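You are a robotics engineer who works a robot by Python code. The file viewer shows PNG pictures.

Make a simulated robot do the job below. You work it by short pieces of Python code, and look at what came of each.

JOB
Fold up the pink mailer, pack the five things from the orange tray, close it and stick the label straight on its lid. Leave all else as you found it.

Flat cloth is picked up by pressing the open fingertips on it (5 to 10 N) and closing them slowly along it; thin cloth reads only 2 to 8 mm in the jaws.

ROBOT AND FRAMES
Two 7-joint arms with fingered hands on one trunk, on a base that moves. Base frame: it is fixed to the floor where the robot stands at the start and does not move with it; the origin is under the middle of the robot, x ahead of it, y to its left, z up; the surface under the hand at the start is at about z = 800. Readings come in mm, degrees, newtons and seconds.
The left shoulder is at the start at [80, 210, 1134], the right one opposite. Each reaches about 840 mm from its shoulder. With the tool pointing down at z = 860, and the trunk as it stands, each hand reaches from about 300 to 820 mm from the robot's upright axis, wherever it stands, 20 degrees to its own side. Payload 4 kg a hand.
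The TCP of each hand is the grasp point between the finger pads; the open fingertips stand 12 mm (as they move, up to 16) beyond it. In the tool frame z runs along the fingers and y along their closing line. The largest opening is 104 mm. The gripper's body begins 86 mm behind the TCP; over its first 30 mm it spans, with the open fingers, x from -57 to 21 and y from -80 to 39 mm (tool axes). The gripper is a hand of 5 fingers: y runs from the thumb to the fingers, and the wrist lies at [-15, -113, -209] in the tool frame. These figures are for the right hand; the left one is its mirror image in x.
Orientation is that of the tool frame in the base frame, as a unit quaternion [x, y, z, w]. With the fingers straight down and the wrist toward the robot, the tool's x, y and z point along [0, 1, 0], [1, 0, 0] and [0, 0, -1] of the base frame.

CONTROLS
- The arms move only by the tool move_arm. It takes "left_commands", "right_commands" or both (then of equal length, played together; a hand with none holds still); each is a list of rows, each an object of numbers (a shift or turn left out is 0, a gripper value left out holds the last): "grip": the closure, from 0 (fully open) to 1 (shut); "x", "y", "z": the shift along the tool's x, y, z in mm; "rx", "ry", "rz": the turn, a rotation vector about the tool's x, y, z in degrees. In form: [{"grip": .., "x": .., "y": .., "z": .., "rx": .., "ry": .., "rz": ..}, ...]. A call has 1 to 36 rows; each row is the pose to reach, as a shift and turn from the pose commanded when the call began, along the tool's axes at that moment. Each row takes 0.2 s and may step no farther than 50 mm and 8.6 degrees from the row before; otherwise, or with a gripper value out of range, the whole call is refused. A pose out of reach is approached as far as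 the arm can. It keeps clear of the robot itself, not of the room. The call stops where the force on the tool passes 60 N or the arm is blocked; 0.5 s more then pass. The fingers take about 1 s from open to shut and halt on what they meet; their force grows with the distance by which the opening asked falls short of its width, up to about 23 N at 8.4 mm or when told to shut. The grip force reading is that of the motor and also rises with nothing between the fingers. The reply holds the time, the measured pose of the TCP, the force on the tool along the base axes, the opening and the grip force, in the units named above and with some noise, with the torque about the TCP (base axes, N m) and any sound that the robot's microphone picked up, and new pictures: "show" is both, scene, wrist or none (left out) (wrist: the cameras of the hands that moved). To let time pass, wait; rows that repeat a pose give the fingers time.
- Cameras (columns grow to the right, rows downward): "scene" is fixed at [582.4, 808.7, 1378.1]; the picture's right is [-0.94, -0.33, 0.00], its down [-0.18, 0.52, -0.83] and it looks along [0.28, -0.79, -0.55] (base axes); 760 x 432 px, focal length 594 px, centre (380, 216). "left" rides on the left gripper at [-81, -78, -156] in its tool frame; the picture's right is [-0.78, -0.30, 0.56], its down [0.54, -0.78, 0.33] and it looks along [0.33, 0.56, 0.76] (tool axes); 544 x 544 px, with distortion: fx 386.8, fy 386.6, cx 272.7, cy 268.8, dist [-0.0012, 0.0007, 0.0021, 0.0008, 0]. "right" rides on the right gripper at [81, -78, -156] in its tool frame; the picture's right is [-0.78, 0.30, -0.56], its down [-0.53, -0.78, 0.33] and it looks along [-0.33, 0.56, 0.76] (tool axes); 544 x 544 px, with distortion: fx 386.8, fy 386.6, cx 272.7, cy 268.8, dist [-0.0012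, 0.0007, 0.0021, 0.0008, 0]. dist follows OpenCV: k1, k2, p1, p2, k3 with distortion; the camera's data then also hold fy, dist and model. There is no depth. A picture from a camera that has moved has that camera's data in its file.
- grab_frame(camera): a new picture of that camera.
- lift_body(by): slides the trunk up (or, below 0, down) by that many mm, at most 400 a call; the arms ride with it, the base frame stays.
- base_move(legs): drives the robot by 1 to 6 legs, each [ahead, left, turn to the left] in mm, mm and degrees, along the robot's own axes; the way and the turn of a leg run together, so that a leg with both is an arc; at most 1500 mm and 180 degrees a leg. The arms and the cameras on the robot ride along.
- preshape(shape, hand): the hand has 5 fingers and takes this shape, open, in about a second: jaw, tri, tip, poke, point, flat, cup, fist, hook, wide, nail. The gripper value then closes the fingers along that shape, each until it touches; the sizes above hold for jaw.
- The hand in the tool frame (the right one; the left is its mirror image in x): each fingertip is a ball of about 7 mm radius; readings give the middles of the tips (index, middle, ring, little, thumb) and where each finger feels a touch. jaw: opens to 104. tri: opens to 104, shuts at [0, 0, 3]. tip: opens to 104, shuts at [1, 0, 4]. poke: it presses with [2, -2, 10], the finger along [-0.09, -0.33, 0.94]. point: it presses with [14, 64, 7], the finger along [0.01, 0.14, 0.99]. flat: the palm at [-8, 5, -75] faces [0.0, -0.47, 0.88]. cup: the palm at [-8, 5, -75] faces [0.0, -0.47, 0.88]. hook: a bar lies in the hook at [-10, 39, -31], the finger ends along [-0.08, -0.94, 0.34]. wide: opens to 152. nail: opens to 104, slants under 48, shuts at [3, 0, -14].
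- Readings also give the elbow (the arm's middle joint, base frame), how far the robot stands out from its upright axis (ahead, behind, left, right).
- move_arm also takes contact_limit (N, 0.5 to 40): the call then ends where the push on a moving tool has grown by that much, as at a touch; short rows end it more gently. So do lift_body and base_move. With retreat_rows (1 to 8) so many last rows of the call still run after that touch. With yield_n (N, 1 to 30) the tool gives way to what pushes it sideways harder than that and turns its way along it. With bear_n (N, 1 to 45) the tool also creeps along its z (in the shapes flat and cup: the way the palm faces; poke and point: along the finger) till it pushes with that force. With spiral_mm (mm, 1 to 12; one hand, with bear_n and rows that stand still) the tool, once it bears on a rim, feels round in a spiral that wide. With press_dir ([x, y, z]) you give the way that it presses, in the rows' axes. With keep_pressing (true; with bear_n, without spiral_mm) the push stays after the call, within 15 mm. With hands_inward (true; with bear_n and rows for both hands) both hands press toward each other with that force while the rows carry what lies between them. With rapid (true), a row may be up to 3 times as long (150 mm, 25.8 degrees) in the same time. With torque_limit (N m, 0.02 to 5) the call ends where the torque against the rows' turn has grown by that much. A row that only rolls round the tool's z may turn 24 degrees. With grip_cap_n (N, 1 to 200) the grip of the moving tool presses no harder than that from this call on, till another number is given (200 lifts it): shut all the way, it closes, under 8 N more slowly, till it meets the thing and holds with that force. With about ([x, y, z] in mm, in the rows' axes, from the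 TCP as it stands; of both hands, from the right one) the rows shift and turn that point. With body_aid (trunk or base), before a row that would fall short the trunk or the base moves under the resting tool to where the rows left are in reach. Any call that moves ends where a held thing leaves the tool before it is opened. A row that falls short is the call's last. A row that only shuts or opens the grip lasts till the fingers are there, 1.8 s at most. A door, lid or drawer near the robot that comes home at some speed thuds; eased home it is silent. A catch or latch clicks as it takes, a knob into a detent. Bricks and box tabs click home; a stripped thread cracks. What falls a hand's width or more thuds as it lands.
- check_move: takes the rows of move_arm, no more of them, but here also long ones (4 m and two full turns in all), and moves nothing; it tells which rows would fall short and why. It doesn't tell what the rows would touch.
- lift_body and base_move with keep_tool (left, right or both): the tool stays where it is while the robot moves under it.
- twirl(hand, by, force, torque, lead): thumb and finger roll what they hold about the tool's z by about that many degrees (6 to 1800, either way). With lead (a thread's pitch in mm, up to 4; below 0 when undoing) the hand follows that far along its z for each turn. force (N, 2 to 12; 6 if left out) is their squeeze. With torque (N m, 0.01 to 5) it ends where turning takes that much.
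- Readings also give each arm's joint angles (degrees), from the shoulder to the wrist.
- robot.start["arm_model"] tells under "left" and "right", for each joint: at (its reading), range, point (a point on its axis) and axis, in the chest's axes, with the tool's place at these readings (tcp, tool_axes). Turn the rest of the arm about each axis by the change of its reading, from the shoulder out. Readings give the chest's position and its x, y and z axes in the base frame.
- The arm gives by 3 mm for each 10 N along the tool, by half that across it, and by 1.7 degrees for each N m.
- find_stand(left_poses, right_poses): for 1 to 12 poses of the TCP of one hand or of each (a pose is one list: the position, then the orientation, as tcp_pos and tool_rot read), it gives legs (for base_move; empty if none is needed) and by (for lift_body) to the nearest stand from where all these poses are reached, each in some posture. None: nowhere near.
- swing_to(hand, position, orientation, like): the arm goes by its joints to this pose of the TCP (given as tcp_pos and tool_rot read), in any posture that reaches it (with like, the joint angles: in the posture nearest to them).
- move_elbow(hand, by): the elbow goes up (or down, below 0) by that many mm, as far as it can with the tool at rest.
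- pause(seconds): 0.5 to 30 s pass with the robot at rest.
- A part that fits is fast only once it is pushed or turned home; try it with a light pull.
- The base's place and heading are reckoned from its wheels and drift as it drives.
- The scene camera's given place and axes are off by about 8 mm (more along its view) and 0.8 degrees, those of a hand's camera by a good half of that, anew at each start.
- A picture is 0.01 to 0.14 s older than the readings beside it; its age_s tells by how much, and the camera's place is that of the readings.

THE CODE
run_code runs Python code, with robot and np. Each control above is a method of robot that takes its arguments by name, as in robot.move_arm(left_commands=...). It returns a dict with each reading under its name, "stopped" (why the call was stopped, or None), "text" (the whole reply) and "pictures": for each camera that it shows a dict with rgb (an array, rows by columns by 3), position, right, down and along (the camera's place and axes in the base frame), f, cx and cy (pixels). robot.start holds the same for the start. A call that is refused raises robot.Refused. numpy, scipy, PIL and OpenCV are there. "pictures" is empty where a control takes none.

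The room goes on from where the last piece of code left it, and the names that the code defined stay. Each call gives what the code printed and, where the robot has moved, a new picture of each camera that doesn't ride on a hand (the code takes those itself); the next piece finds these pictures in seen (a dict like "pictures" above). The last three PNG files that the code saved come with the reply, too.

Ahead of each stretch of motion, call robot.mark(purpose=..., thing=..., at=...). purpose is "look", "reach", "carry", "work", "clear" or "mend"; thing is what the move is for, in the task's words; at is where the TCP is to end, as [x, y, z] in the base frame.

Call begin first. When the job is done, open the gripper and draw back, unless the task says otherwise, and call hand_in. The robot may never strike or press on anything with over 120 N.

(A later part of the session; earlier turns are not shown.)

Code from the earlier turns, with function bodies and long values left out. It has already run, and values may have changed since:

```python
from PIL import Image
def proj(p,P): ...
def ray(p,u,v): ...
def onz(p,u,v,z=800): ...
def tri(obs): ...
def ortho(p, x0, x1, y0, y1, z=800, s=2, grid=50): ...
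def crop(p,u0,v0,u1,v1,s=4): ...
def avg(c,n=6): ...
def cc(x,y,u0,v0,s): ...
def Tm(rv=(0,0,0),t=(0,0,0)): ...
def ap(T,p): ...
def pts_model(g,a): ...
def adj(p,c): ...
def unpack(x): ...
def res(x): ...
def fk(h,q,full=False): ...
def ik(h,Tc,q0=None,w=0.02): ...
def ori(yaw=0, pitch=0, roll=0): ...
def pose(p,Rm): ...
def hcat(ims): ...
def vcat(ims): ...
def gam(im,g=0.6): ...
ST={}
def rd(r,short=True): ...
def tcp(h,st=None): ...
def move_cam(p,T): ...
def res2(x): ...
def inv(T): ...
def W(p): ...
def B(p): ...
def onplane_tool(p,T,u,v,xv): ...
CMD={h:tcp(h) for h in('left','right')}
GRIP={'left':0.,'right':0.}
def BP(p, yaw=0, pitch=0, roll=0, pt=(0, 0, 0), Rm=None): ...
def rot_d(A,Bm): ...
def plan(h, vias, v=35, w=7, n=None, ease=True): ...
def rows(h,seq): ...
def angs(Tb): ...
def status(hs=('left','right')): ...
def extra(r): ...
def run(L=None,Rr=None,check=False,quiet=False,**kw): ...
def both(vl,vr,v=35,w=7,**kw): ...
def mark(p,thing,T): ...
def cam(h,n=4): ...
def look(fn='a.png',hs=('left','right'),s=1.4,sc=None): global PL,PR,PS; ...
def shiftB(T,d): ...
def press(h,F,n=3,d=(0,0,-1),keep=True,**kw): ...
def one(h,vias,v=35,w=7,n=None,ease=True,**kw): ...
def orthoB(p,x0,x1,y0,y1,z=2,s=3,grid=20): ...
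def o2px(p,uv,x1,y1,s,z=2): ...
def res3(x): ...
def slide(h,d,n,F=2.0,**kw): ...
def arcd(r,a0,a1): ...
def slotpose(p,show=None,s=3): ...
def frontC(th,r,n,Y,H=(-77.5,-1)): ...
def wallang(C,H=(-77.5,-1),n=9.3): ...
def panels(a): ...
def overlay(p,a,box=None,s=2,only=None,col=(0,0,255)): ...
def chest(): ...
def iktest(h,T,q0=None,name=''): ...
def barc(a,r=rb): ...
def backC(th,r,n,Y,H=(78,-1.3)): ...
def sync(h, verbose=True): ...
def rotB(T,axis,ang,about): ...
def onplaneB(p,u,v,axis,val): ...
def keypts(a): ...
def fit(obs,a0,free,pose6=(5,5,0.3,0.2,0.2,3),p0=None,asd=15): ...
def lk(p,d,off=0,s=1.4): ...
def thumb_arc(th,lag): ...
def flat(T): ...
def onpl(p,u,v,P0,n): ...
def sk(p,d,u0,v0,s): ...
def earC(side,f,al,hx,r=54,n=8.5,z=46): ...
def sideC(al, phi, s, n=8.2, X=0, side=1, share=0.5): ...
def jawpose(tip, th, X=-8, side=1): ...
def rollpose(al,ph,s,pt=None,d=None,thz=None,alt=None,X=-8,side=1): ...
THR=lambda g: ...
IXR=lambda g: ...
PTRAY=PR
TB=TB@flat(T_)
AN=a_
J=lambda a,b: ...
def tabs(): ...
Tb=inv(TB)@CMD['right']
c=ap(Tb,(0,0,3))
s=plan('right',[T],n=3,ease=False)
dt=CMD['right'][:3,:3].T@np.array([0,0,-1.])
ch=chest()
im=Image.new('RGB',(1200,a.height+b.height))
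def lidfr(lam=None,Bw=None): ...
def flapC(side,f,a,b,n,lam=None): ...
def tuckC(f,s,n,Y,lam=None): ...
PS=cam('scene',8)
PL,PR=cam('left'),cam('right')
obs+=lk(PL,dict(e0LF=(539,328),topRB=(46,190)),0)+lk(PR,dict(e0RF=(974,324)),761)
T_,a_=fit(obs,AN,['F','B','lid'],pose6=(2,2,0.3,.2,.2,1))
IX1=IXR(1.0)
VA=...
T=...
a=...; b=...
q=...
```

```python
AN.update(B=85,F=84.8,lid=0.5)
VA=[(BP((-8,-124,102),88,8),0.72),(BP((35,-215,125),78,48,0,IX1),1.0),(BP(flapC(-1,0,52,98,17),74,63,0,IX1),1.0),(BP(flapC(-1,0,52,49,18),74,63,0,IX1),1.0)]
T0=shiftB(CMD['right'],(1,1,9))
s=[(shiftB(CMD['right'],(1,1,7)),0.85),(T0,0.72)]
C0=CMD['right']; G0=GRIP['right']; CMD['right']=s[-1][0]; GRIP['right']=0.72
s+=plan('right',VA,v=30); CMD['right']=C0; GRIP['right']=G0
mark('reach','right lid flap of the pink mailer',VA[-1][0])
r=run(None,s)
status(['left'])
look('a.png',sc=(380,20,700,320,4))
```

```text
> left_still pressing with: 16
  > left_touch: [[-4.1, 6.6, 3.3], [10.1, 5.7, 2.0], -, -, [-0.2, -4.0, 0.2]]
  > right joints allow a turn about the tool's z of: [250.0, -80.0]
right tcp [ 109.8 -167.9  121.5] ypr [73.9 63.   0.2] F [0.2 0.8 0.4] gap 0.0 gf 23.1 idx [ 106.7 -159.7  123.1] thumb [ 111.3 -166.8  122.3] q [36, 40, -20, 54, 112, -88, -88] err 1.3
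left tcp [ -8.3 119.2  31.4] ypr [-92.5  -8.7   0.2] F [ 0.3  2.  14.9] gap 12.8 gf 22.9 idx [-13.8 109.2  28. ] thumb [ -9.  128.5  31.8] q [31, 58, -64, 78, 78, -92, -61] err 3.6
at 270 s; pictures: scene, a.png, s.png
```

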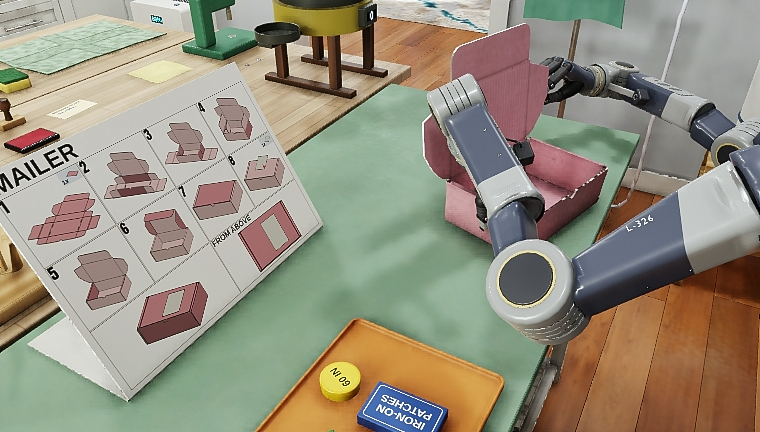

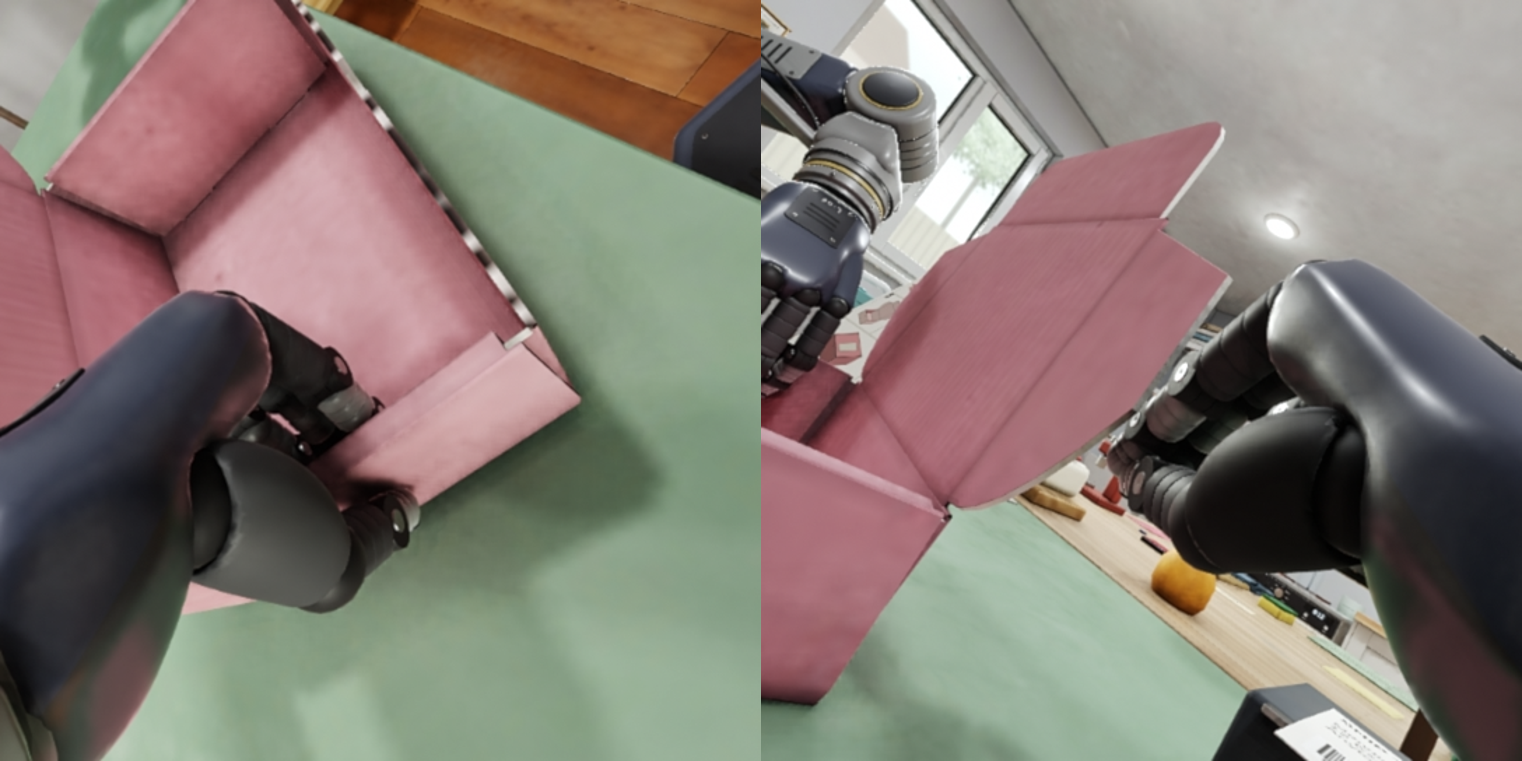

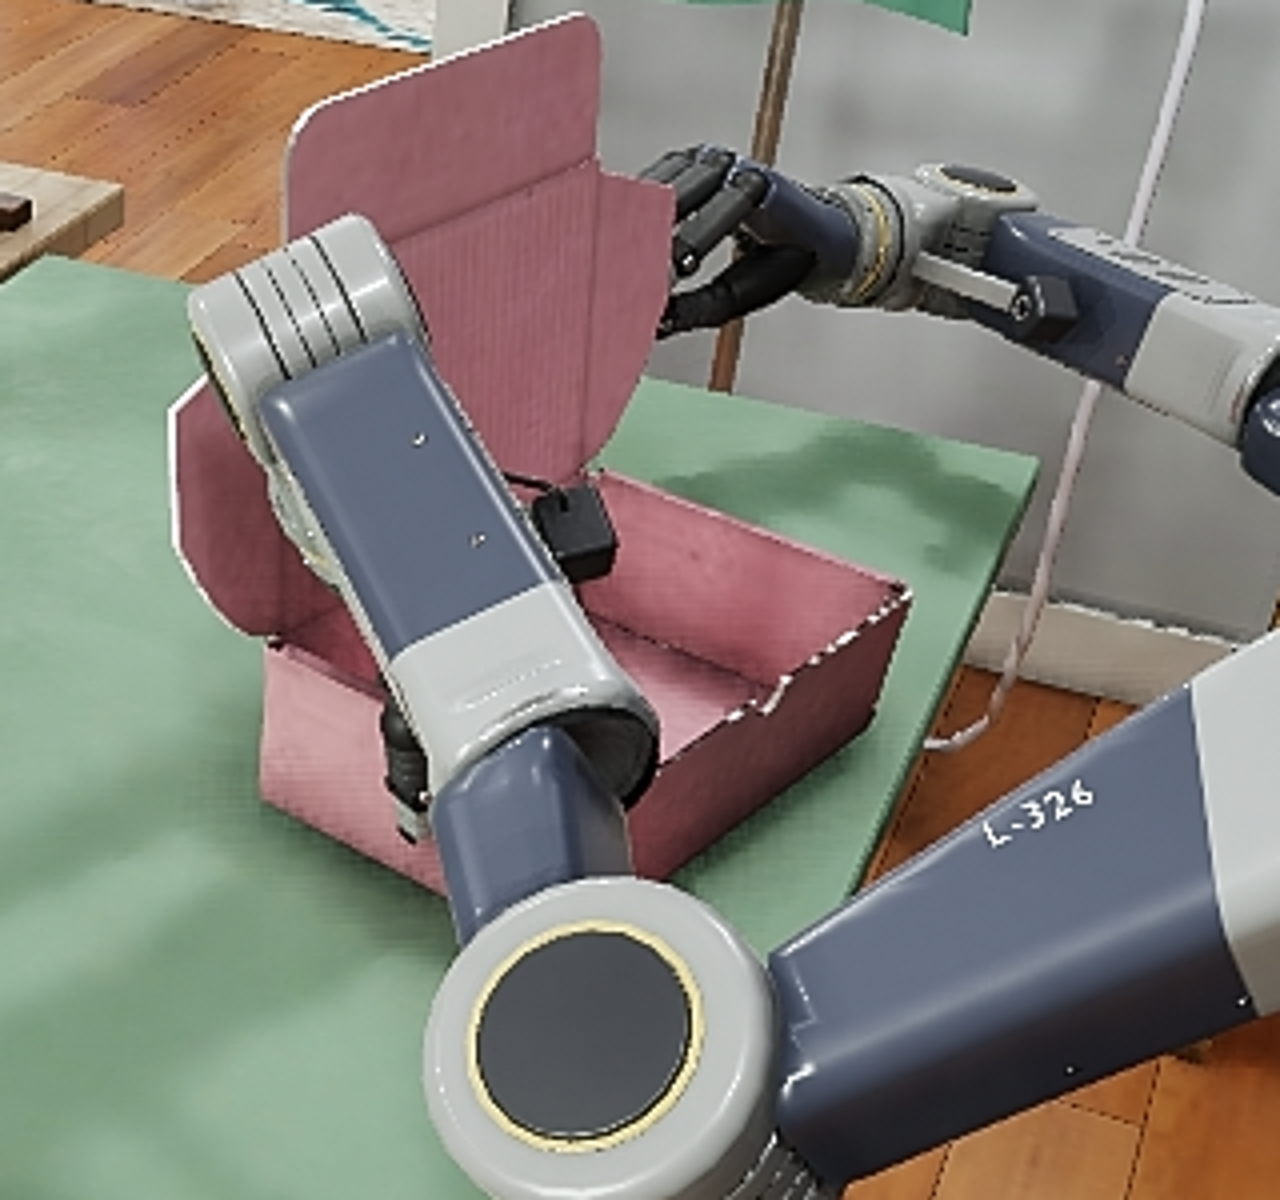

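```python
PLAB0=PR
VB=[BP(flapC(-1,f,a,b,n,lam),yw,63,0,IX1) for f,a,b,n,lam,yw in[(0,52,47,11,2,74),(12,52,45,11,6,74),(32,53,44,10,6,73),(55,54,43,9,4,72)]]
mark('work','right lid flap of the pink mailer',VB[-1])
r=one('right',VB,v=10)
status(['left'])
look('a.png',sc=(380,20,700,320,4))
```

```text
> left_still pressing with: 16
  > left_touch: [[-4.2, 6.8, 2.7], [9.7, 3.7, 2.6], -, -, [-0.1, -5.3, -0.8]]
  > right joints allow a turn about the tool's z of: [220.0, -100.0]
right tcp [  57.9 -153.7  125.5] ypr [71.8 63.   0.2] F [ 2.3 -2.  -0.3] gap 0.0 gf 22.9 idx [  55.1 -146.7  128.3] thumb [  59.6 -152.6  126.3] q [40, 27, -20, 72, 109, -86, -82] err 3.9
left tcp [ -8.2 118.1  32.4] ypr [-92.5  -8.7   0.2] F [-0.6  1.5 15.4] gap 12.9 gf 22.5 idx [-13.7 108.1  29. ] thumb [ -8.9 127.5  32.8] q [31, 58, -64, 78, 78, -92, -61] err 3.6
at 272 s; pictures: scene, a.png, s.png
```

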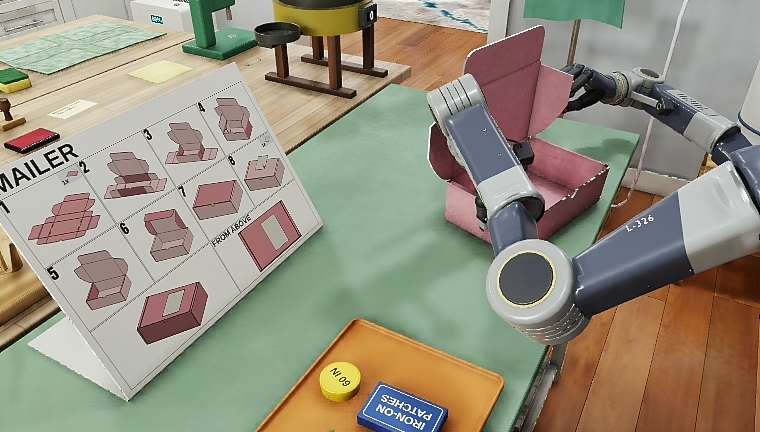

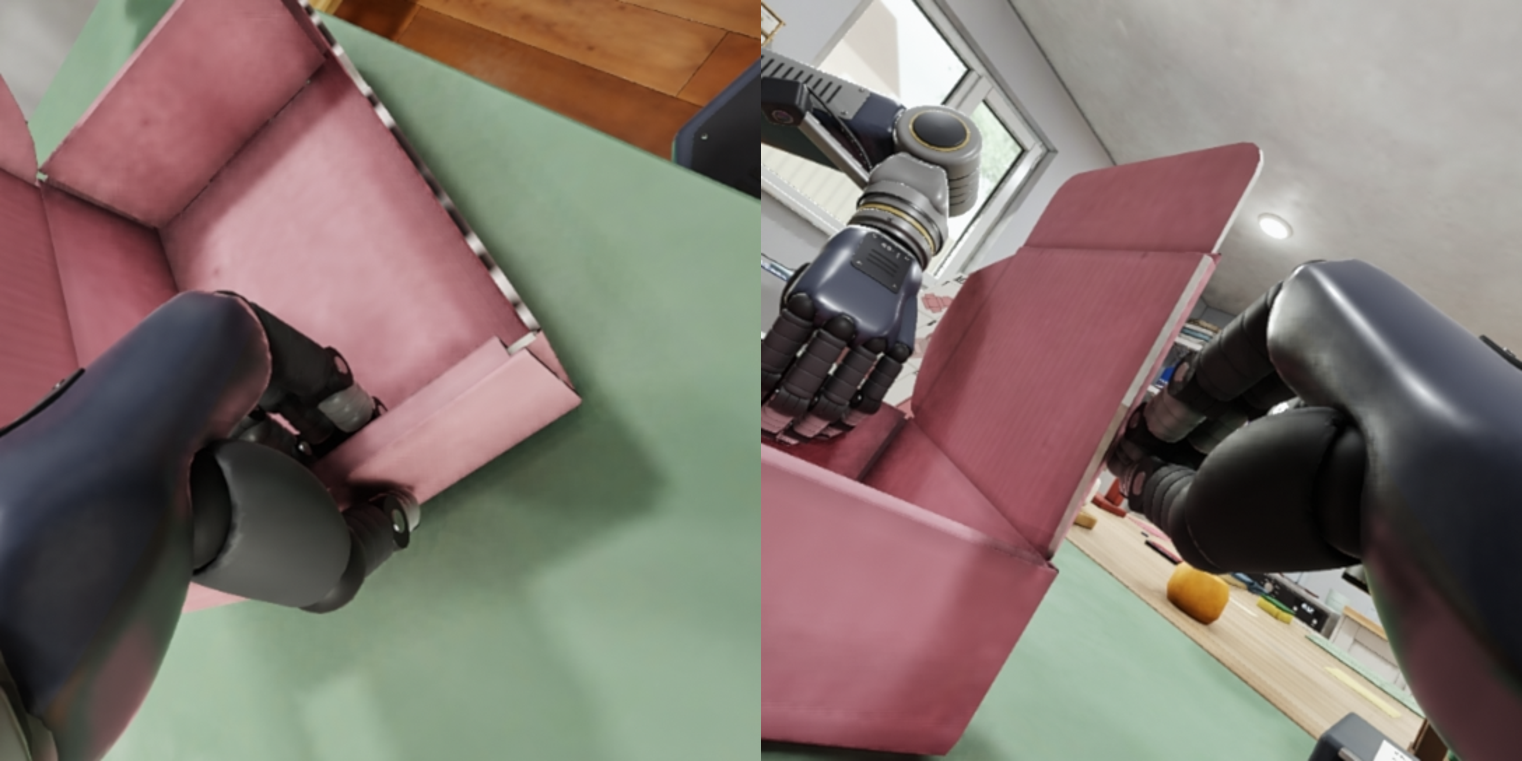

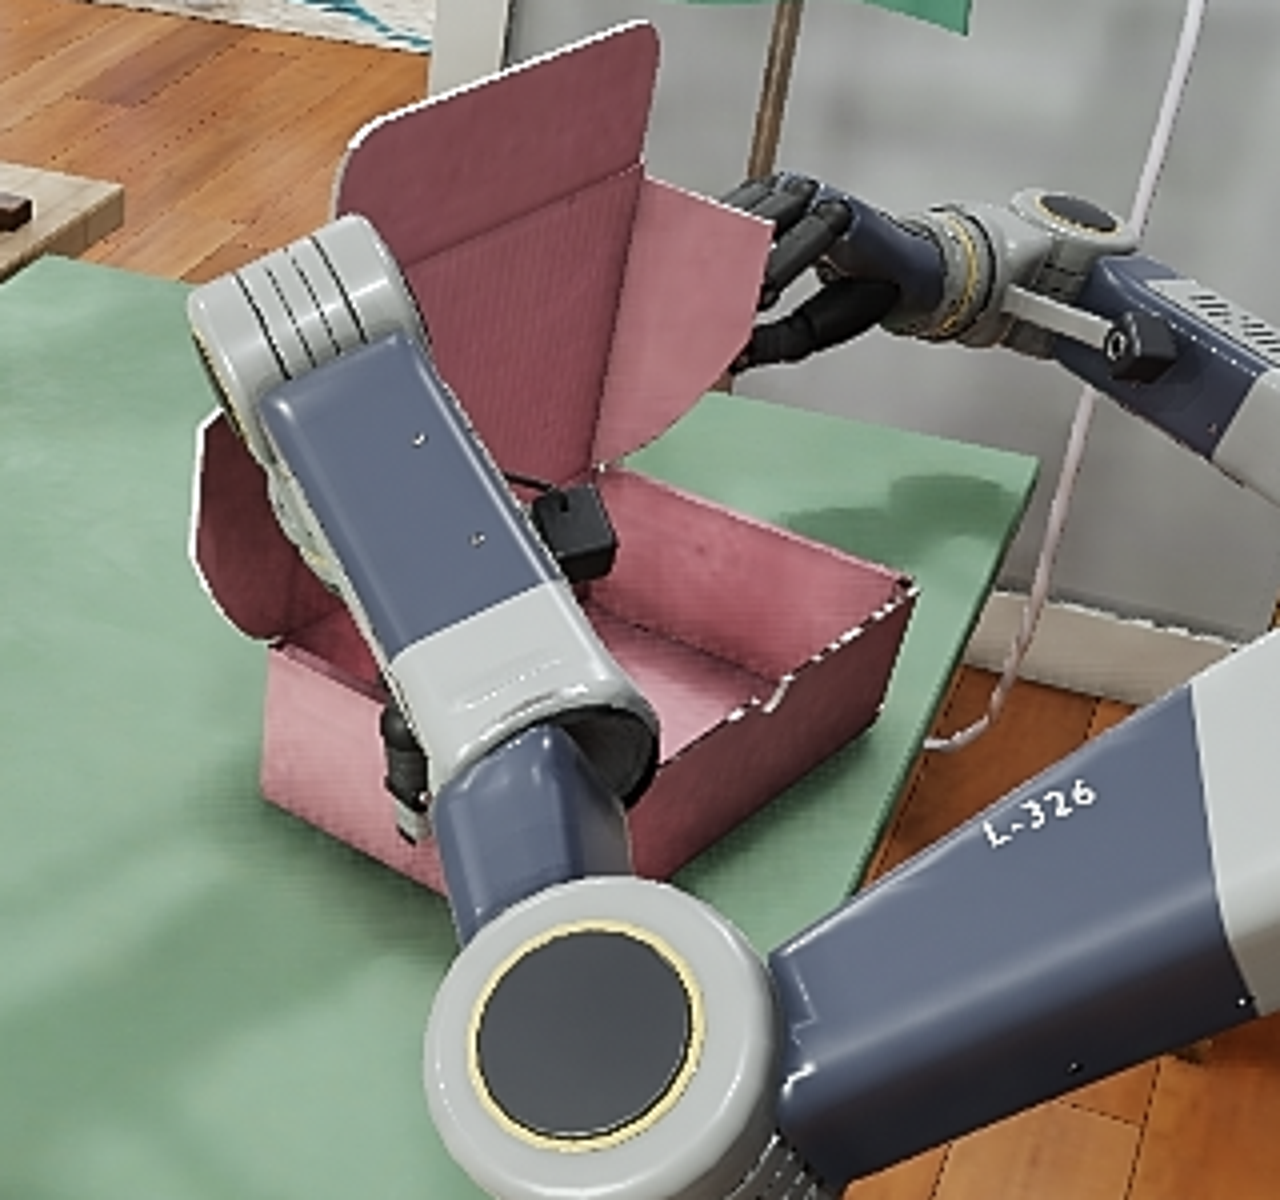

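```python
VB=[BP(flapC(-1,f,a,b,n,lam),yw,63,0,IX1) for f,a,b,n,lam,yw in[(75,55,42,9,3,71),(100,56,41,8.5,1,70)]]
mark('work','right lid flap of the pink mailer',VB[-1])
r=one('right',VB,v=12)
look('b.png',sc=(380,20,700,320,3))
VT=[(BP(flapC(-1,60,56,42,10,2),70,62,0,IX1),1.0),(BP((62,-195,160),60,54,0,IX1),0.9),(BP((85,-205,235),30,40),0.7),(BP(tuckC(0,35,0,-160,2),8,30,0,(0,0,3)),0.6)]
mark('reach','tuck flap of the pink mailer',VT[-1][0])
r=one('right',VT,v=30)
status(['left'])
look('a.png',sc=(380,0,700,300,4))
```

```text
> left_still pressing with: 16
  > left_touch: [[-4.9, 5.5, 2.9], [9.6, 5.1, 2.3], -, -, [-1.5, -3.9, -0.5]]
  > right joints allow a turn about the tool's z of: [210.0, -110.0]
right tcp [  49.2 -119.2  130.3] ypr [69.8 63.   0.2] F [ 0.6 -2.6  0.2] gap 0.0 gf 23.3 idx [  46.6 -112.2  133.1] thumb [  50.9 -118.2  131.1] q [38, 22, -21, 80, 106, -80, -80] err 0.9
  > left_still pressing with: 16
  > left_touch: [[-5.4, 6.1, 2.2], [11.0, 4.4, 2.0], -, -, [0.1, -4.1, 0.6]]
  > right joints allow a turn about the tool's z of: [180.0, -210.0]
right tcp [  91.7 -160.8  261.9] ypr [ 7.9 30.2  0.1] F [ 0.  -0.4 -0.3] gap 40.3 gf 0.1 idx [ 116.2 -151.6  271.2] thumb [  68.2 -164.2  245. ] q [28, 49, -34, 117, 15, -89, 21] err 0.7
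left tcp [ -8.3 117.8  32.1] ypr [-92.5  -8.5   0.4] F [-0.5 -1.3 15.5] gap 12.7 gf 22.8 idx [-13.8 107.8  28.7] thumb [ -7.8 126.7  33.6] q [31, 58, -64, 78, 77, -91, -61] err 4.0
at 277 s; pictures: scene, b.png, a.png, s.png
```

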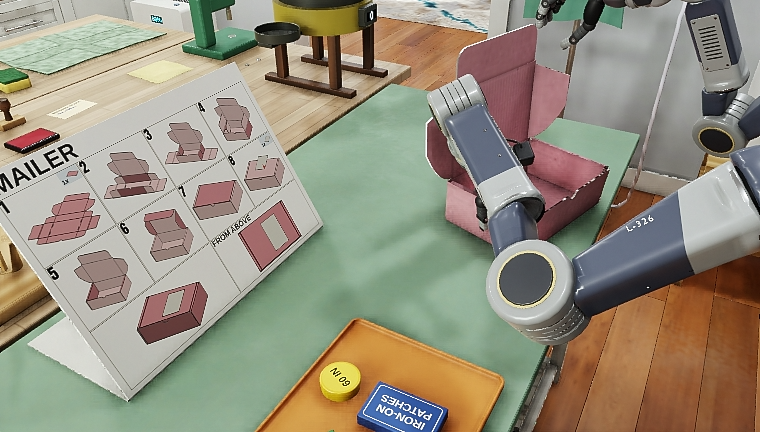

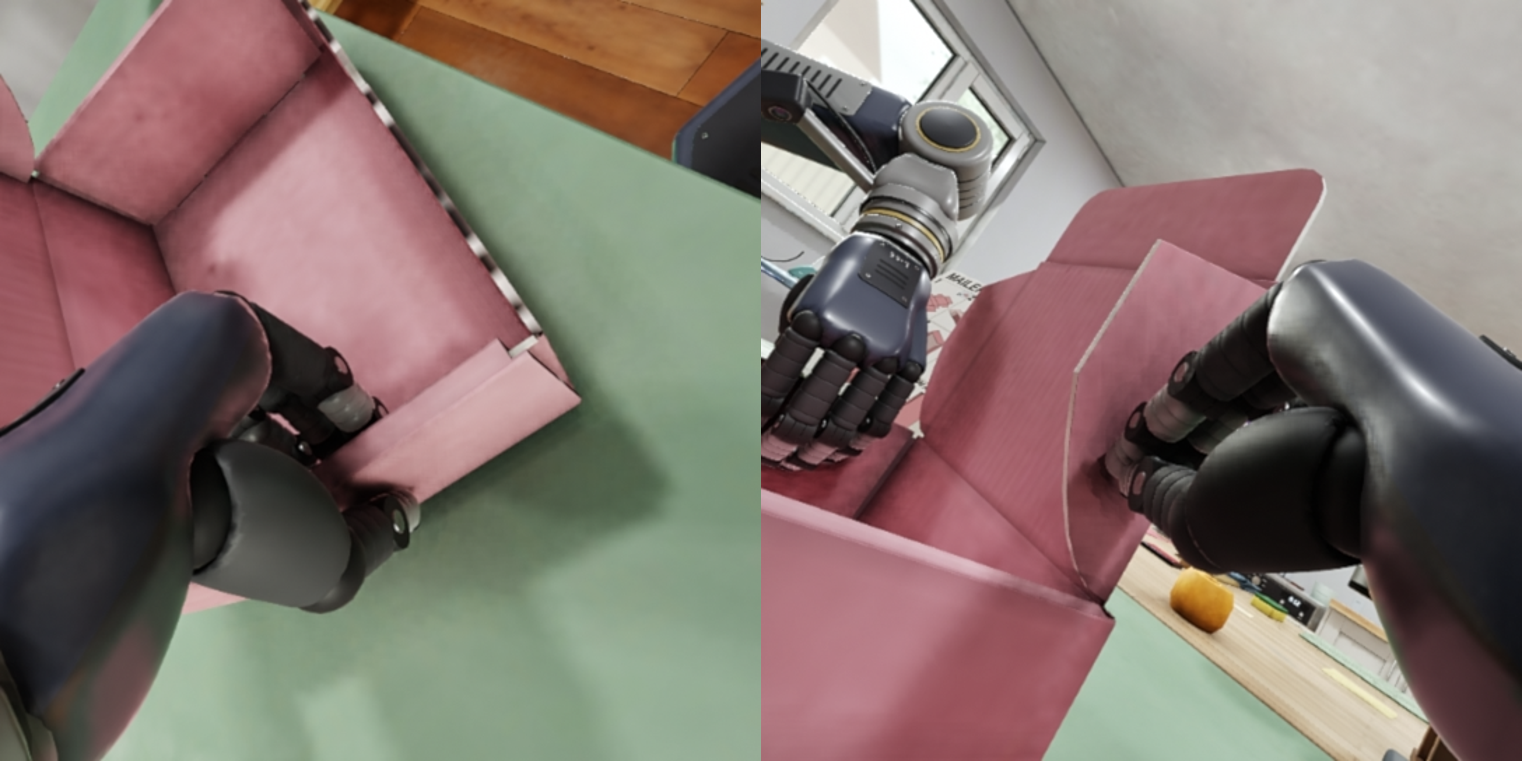

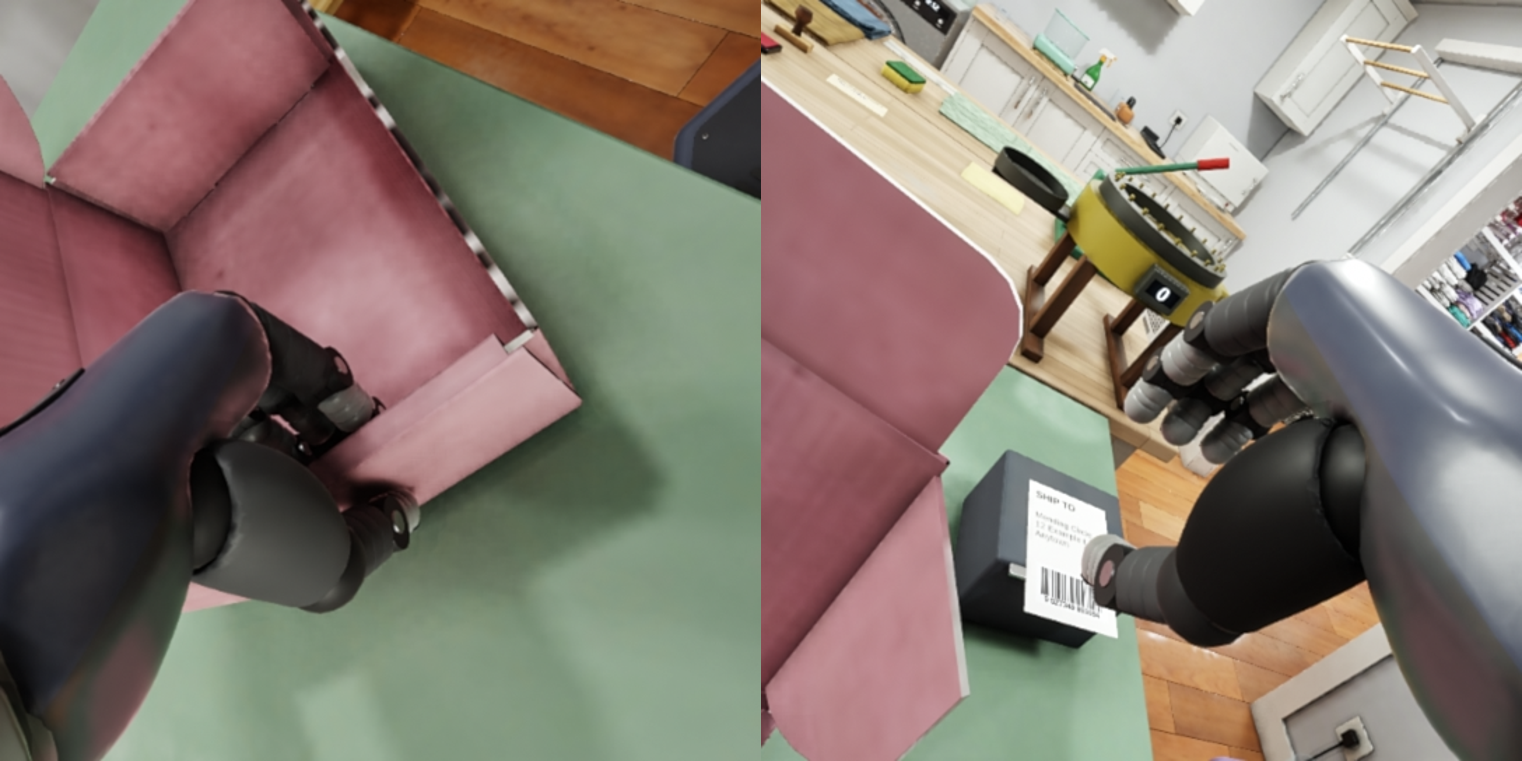

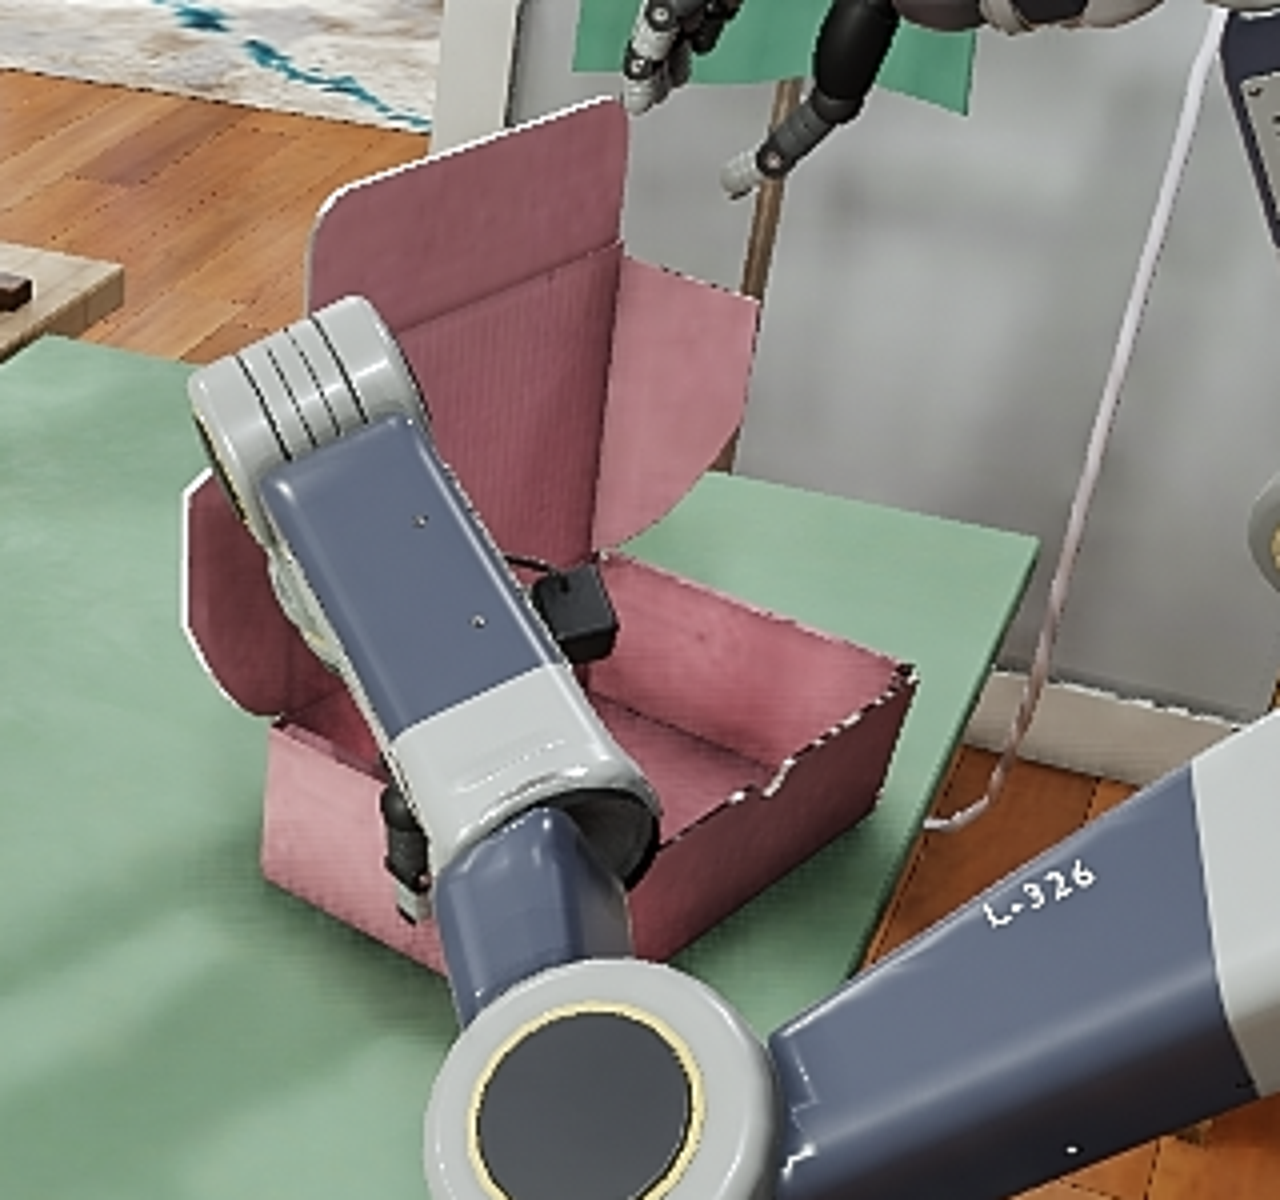

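```python
PLAB1=PR
obs=sk(PS,dict(d1L=(185,492),lid1R=(624,243),d1R=(760,300),baseLB=(262,877),baseRF=(877,803),topRF=(915,677),lid0R=(593,548)),380,0,4)
obs+=lk(PL,dict(e0LF=(539,328),lid0R=(44,189)),0)+lk(PR,dict(lid1R=(948,462),d1R=(967,695),lid0R=(763,705)),761)
a0=dict(AN); a0.update(dR=45,lid=3)
T_,a_=fit(obs,a0,['F','B','lid','dR'],pose6=(3,3,0.3,.2,.2,1.5))
TB=TB@flat(T_); AN=a_
H,u,m=lidfr(); print(H,u)
def onlid(p,uu,vv):
    o=B(p['position']); d=TB[:3,:3].T@ray(p,uu,vv); P=o+d*((H-o)@m)/(d@m); return np.array([(P-H)@u,P[1]])
for uv in[(761,77),(900,186),(985,255),(1012,285),(1021,320),(1010,358),(938,452),(948,462),(800,365)]: print(uv,onlid(PR,(uv[0]-761)/1.4,uv[1]/1.4))
overlay(PR,AN,s=2,only=('lid','dR','tuck')).save('a.png')
```

```text
pose [-1.6  3.2  0.  -0.   0.  -0.3] angles {'F': 86.3, 'B': 89.8, 'lid': -3.8, 'dR': 45.1} res px [1.8 1.2 0.6 1.1 1.9 1.1 1.8 0.1 5.1 0.5 0.5 7.1]
[77.8  0.  75.7] [0.1 0.  1. ]
(761, 77) [214.8 -11.1]
(900, 186) [214.8 -53. ]
(985, 255) [214.3 -81.6]
(1012, 285) [212.2 -92.5]
(1021, 320) [ 205.2 -100.5]
(1010, 358) [ 193.1 -104.9]
(938, 452) [ 149.9 -105.3]
(948, 462) [ 148.8 -109.9]
(800, 365) [147.6 -55.4]
at 277 s; pictures: a.png
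```

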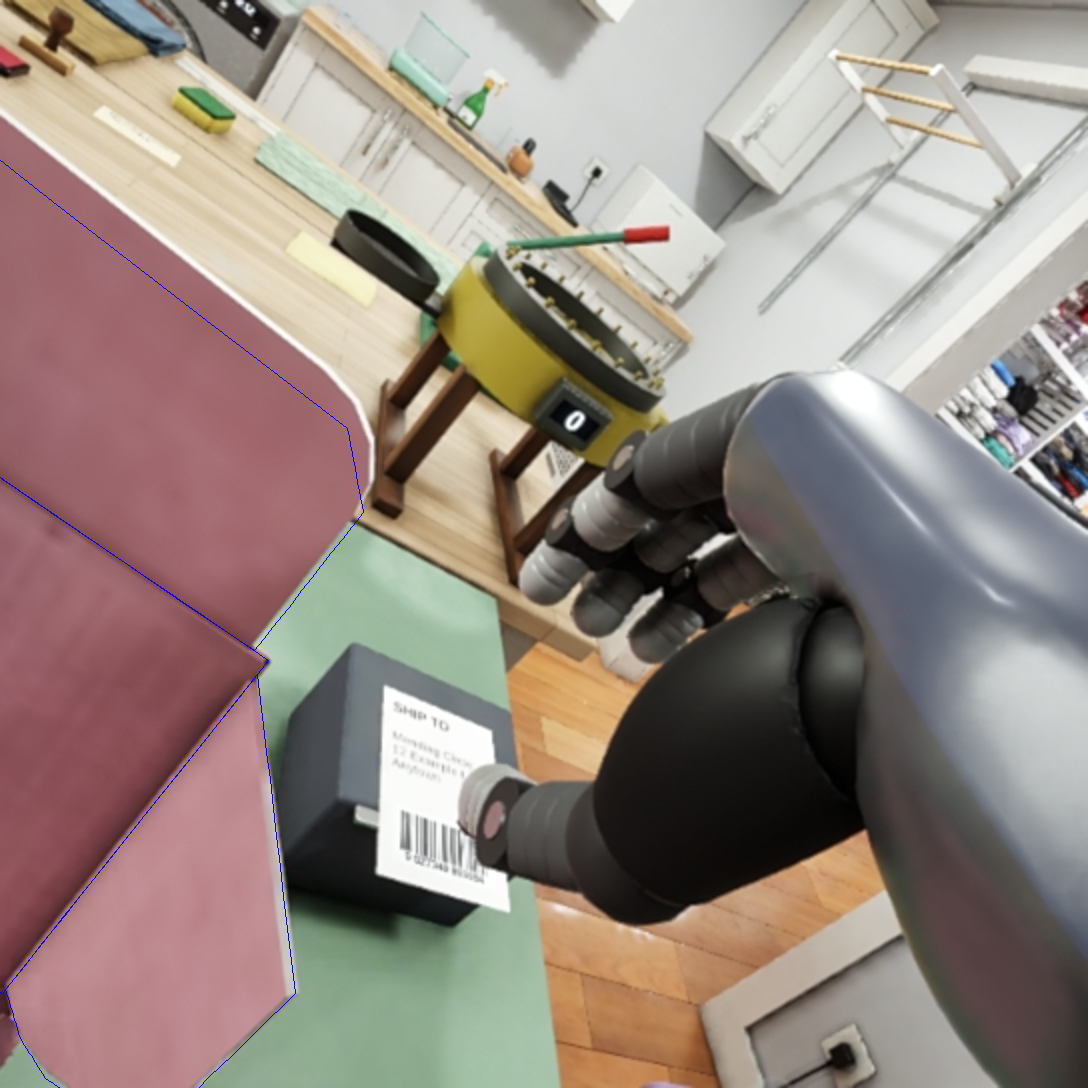

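```python
P3=(0,0,3)
T1=BP(tuckC(0,35,0,-50),4.5,28,0,P3)
mark('reach','tuck flap of the pink mailer',T1)
s=plan('right',[(BP(tuckC(0,35,0,-100),6,29,0,P3),0.6),(T1,0.66)],v=28)+[(T1,0.85),(T1,1.0),(T1,1.0)]
r=run(None,s)
VT=[BP(tuckC(f,35,0,-50),4.5,pt,0,P3) for f,pt in[(8,42),(20,55),(38,67),(60,76)]]
mark('work','tuck flap of the pink mailer',VT[-1])
r=one('right',VT,v=8,w=6)
status(['left'])
look('a.png',sc=(380,0,700,300,4))
```

```text
> left_mean force: [-0.78, -0.99, 15.38]
  > left_still pressing with: 16
  > left_touch: [[-5.2, 6.6, 3.2], [11.4, 5.0, 1.7], -, -, [-0.9, -5.4, 0.8]]
  > right_mean force: [0.07, 0.19, 0.39]
  > right_touch: [[9.5, 1.5, 0.9], [-9.7, -0.6, 0.4], [-26.6, -0.8, -1.2], [-42.2, 4.6, -15.0], [0.6, -4.2, 3.4]]
  > right joints allow a turn about the tool's z of: [150.0, -220.0]
right tcp [ 89.6 -51.1 262.5] ypr [ 4.2 27.9 -0. ] F [-0.7 -0.   0. ] gap 2.6 gf 22.7 idx [ 95.  -40.6 262.5] thumb [ 82.5 -49.9 256.6] q [8, 58, -41, 108, 0, -98, 38] err 1.2
  > left_still pressing with: 16
  > left_touch: [[-5.0, 4.6, 3.2], [11.0, 5.7, 1.8], -, -, [0.1, -5.4, 1.7]]
  > right_touch: [[8.7, 1.1, 0.5], [-10.1, 0.3, 1.3], [-27.7, 0.1, -0.7], [-39.2, 7.3, -12.8], [0.8, -3.8, 3.7]]
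  > right joints allow a turn about the tool's z of: [240.0, -90.0]
right tcp [ 55.3 -50.6 247.6] ypr [ 4.9 75.9 -0.5] F [-0.9 -0.7  5.4] gap 1.4 gf 22.9 idx [ 58.3 -41.5 252.2] thumb [ 55.2 -49.2 239.2] q [38, 13, -76, 114, -81, -41, 75] err 3.1
left tcp [ -7.3 114.6  32. ] ypr [-92.1  -8.6   0.4] F [ 1.2 -1.7 15.1] gap 12.1 gf 23.8 idx [-12.7 106.   29.5] thumb [ -6.6 123.5  31. ] q [31, 58, -64, 78, 77, -91, -61] err 4.1
at 283 s; pictures: scene, a.png, s.png
```

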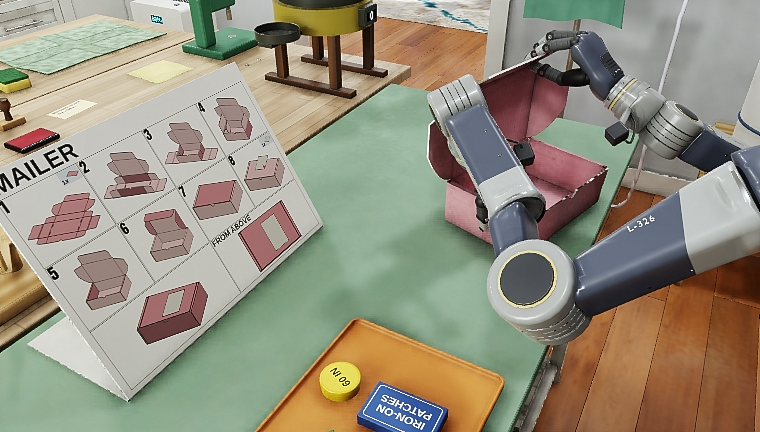

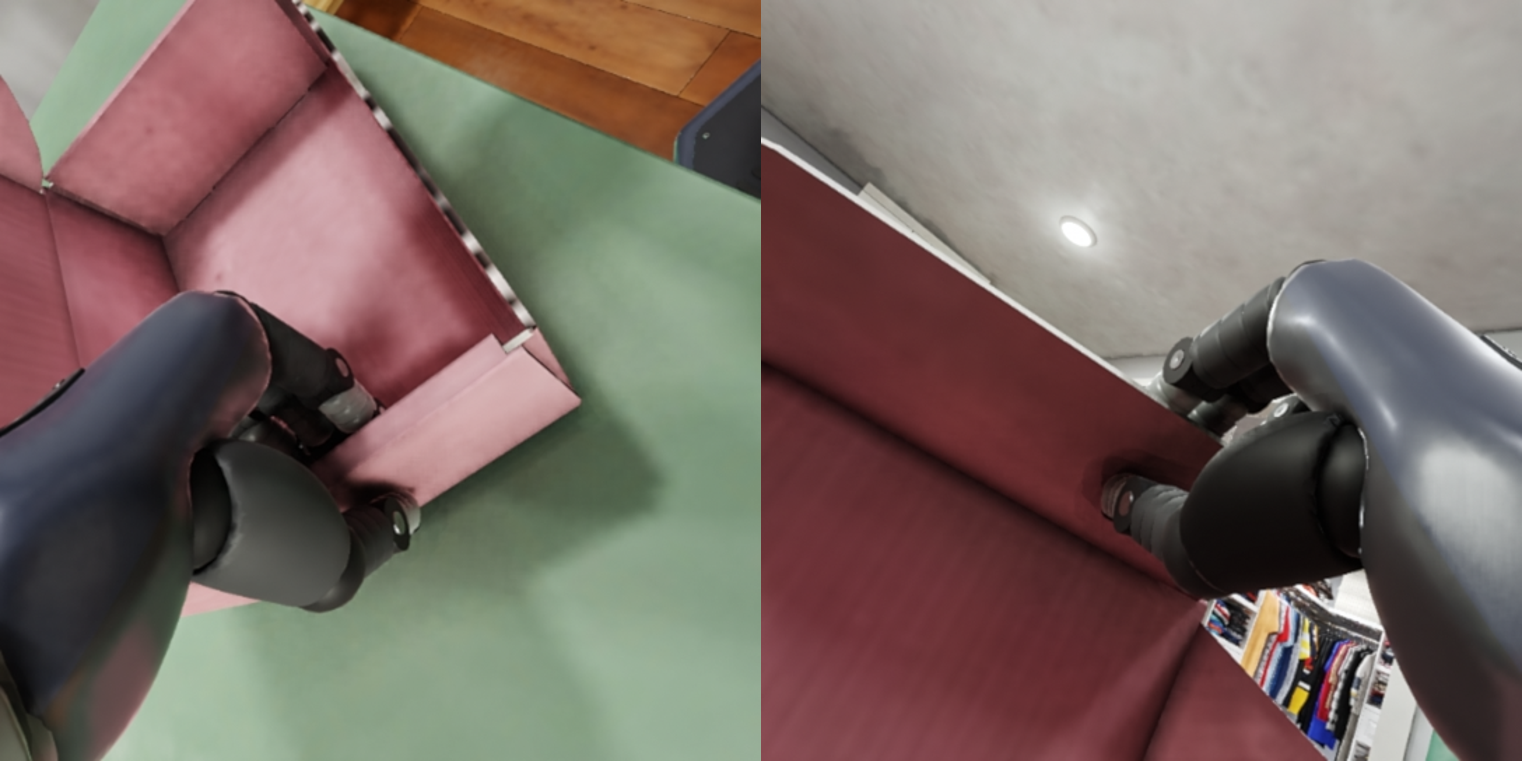

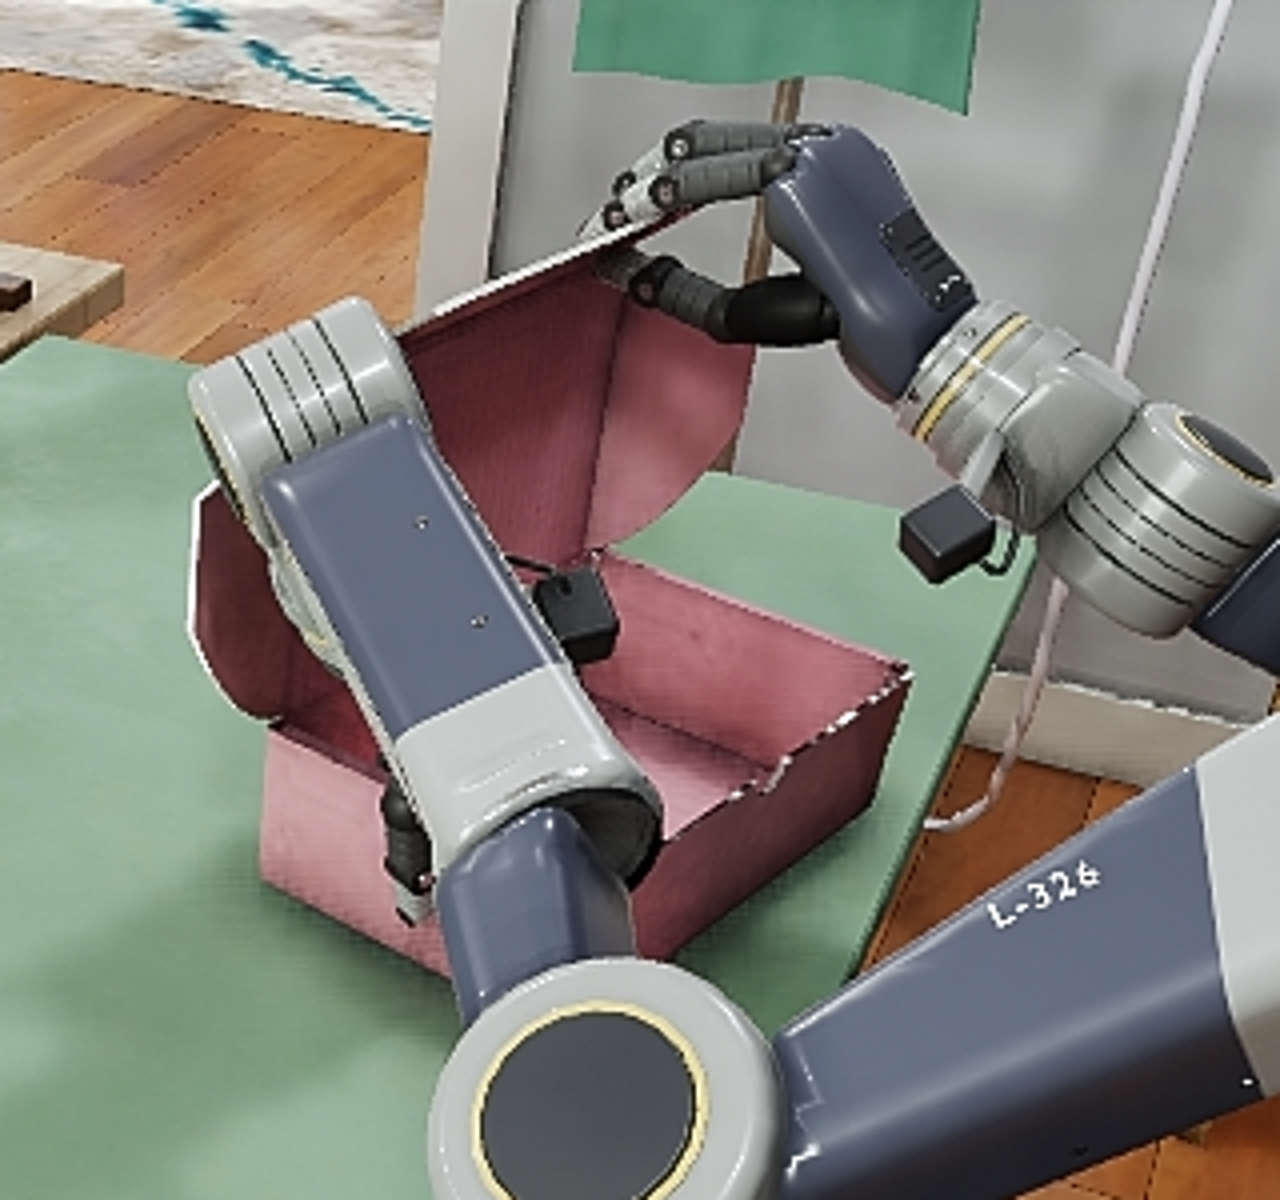

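```python
VT=[BP(tuckC(f,35,0,-50),4.5,pt,0,P3) for f,pt in[(85,82),(114,86)]]
mark('work','tuck flap of the pink mailer',VT[-1])
r=one('right',VT,v=10,w=6)
look('b.png',sc=(380,0,700,300,3))
VT=[(BP(tuckC(90,35,0,-50),4.5,80,0,P3),1.0),(BP(tuckC(66,35,0,-50),4.5,70,0,P3),0.85),(BP(tuckC(58,45,0,-55),6,62,0,P3),0.65),(BP(tuckC(58,100,0,-95),18,55,0,P3),0.65),(BP((-55,-200,205),50,38),0.65),(BP((-60,-255,140),72,25),0.65)]
mark('clear','tuck flap of the pink mailer',VT[-1][0])
r=one('right',VT,v=26)
status(['left'])
look('a.png',sc=(380,0,700,300,4))
```

```text
> left_still pressing with: 16
  > left_touch: [[-5.9, 4.3, 2.0], [10.5, 4.4, 1.5], -, -, [0.5, -4.8, 1.1]]
  > right_touch: [[4.7, 1.5, 4.5], [-11.6, 1.4, 5.3], [-27.1, 0.0, 2.8], -, [-0.1, -3.3, 1.2]]
  > right joints allow a turn about the tool's z of: [130.0, -100.0]
right tcp [ 49.1 -49.1 216.7] ypr [ 4.6 86.9 -0.3] F [-0.5  0.1 12.1] gap 0.7 gf 23.0 idx [ 51.6 -43.1 221.4] thumb [ 50.6 -49.5 207. ] q [57, 11, -95, 102, -116, -45, 110] err 5.3
  > left_still pressing with: 16
  > left_touch: [[-5.4, 5.0, 1.7], [9.7, 3.9, 2.3], -, -, [-0.8, -4.8, 0.5]]
  > right joints allow a turn about the tool's z of: [190.0, -140.0]
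right tcp [ -58.7 -254.2  138.5] ypr [71.8 25.1  0.2] F [ 0.1 -0.8 -0.3] gap 36.6 gf 0.0 idx [ -57.4 -229.1  145.7] thumb [ -65.6 -276.2  126.5] q [86, 48, -62, 102, 106, -89, -56] err 2.1
left tcp [ -6.3 116.   29.8] ypr [-92.1  -8.7   0.3] F [ 0.7  0.6 15. ] gap 11.9 gf 22.6 idx [-12.7 107.8  26.6] thumb [ -7.1 126.5  29.3] q [31, 58, -64, 78, 77, -91, -61] err 4.9
at 289 s; pictures: scene, b.png, a.png, s.png
```

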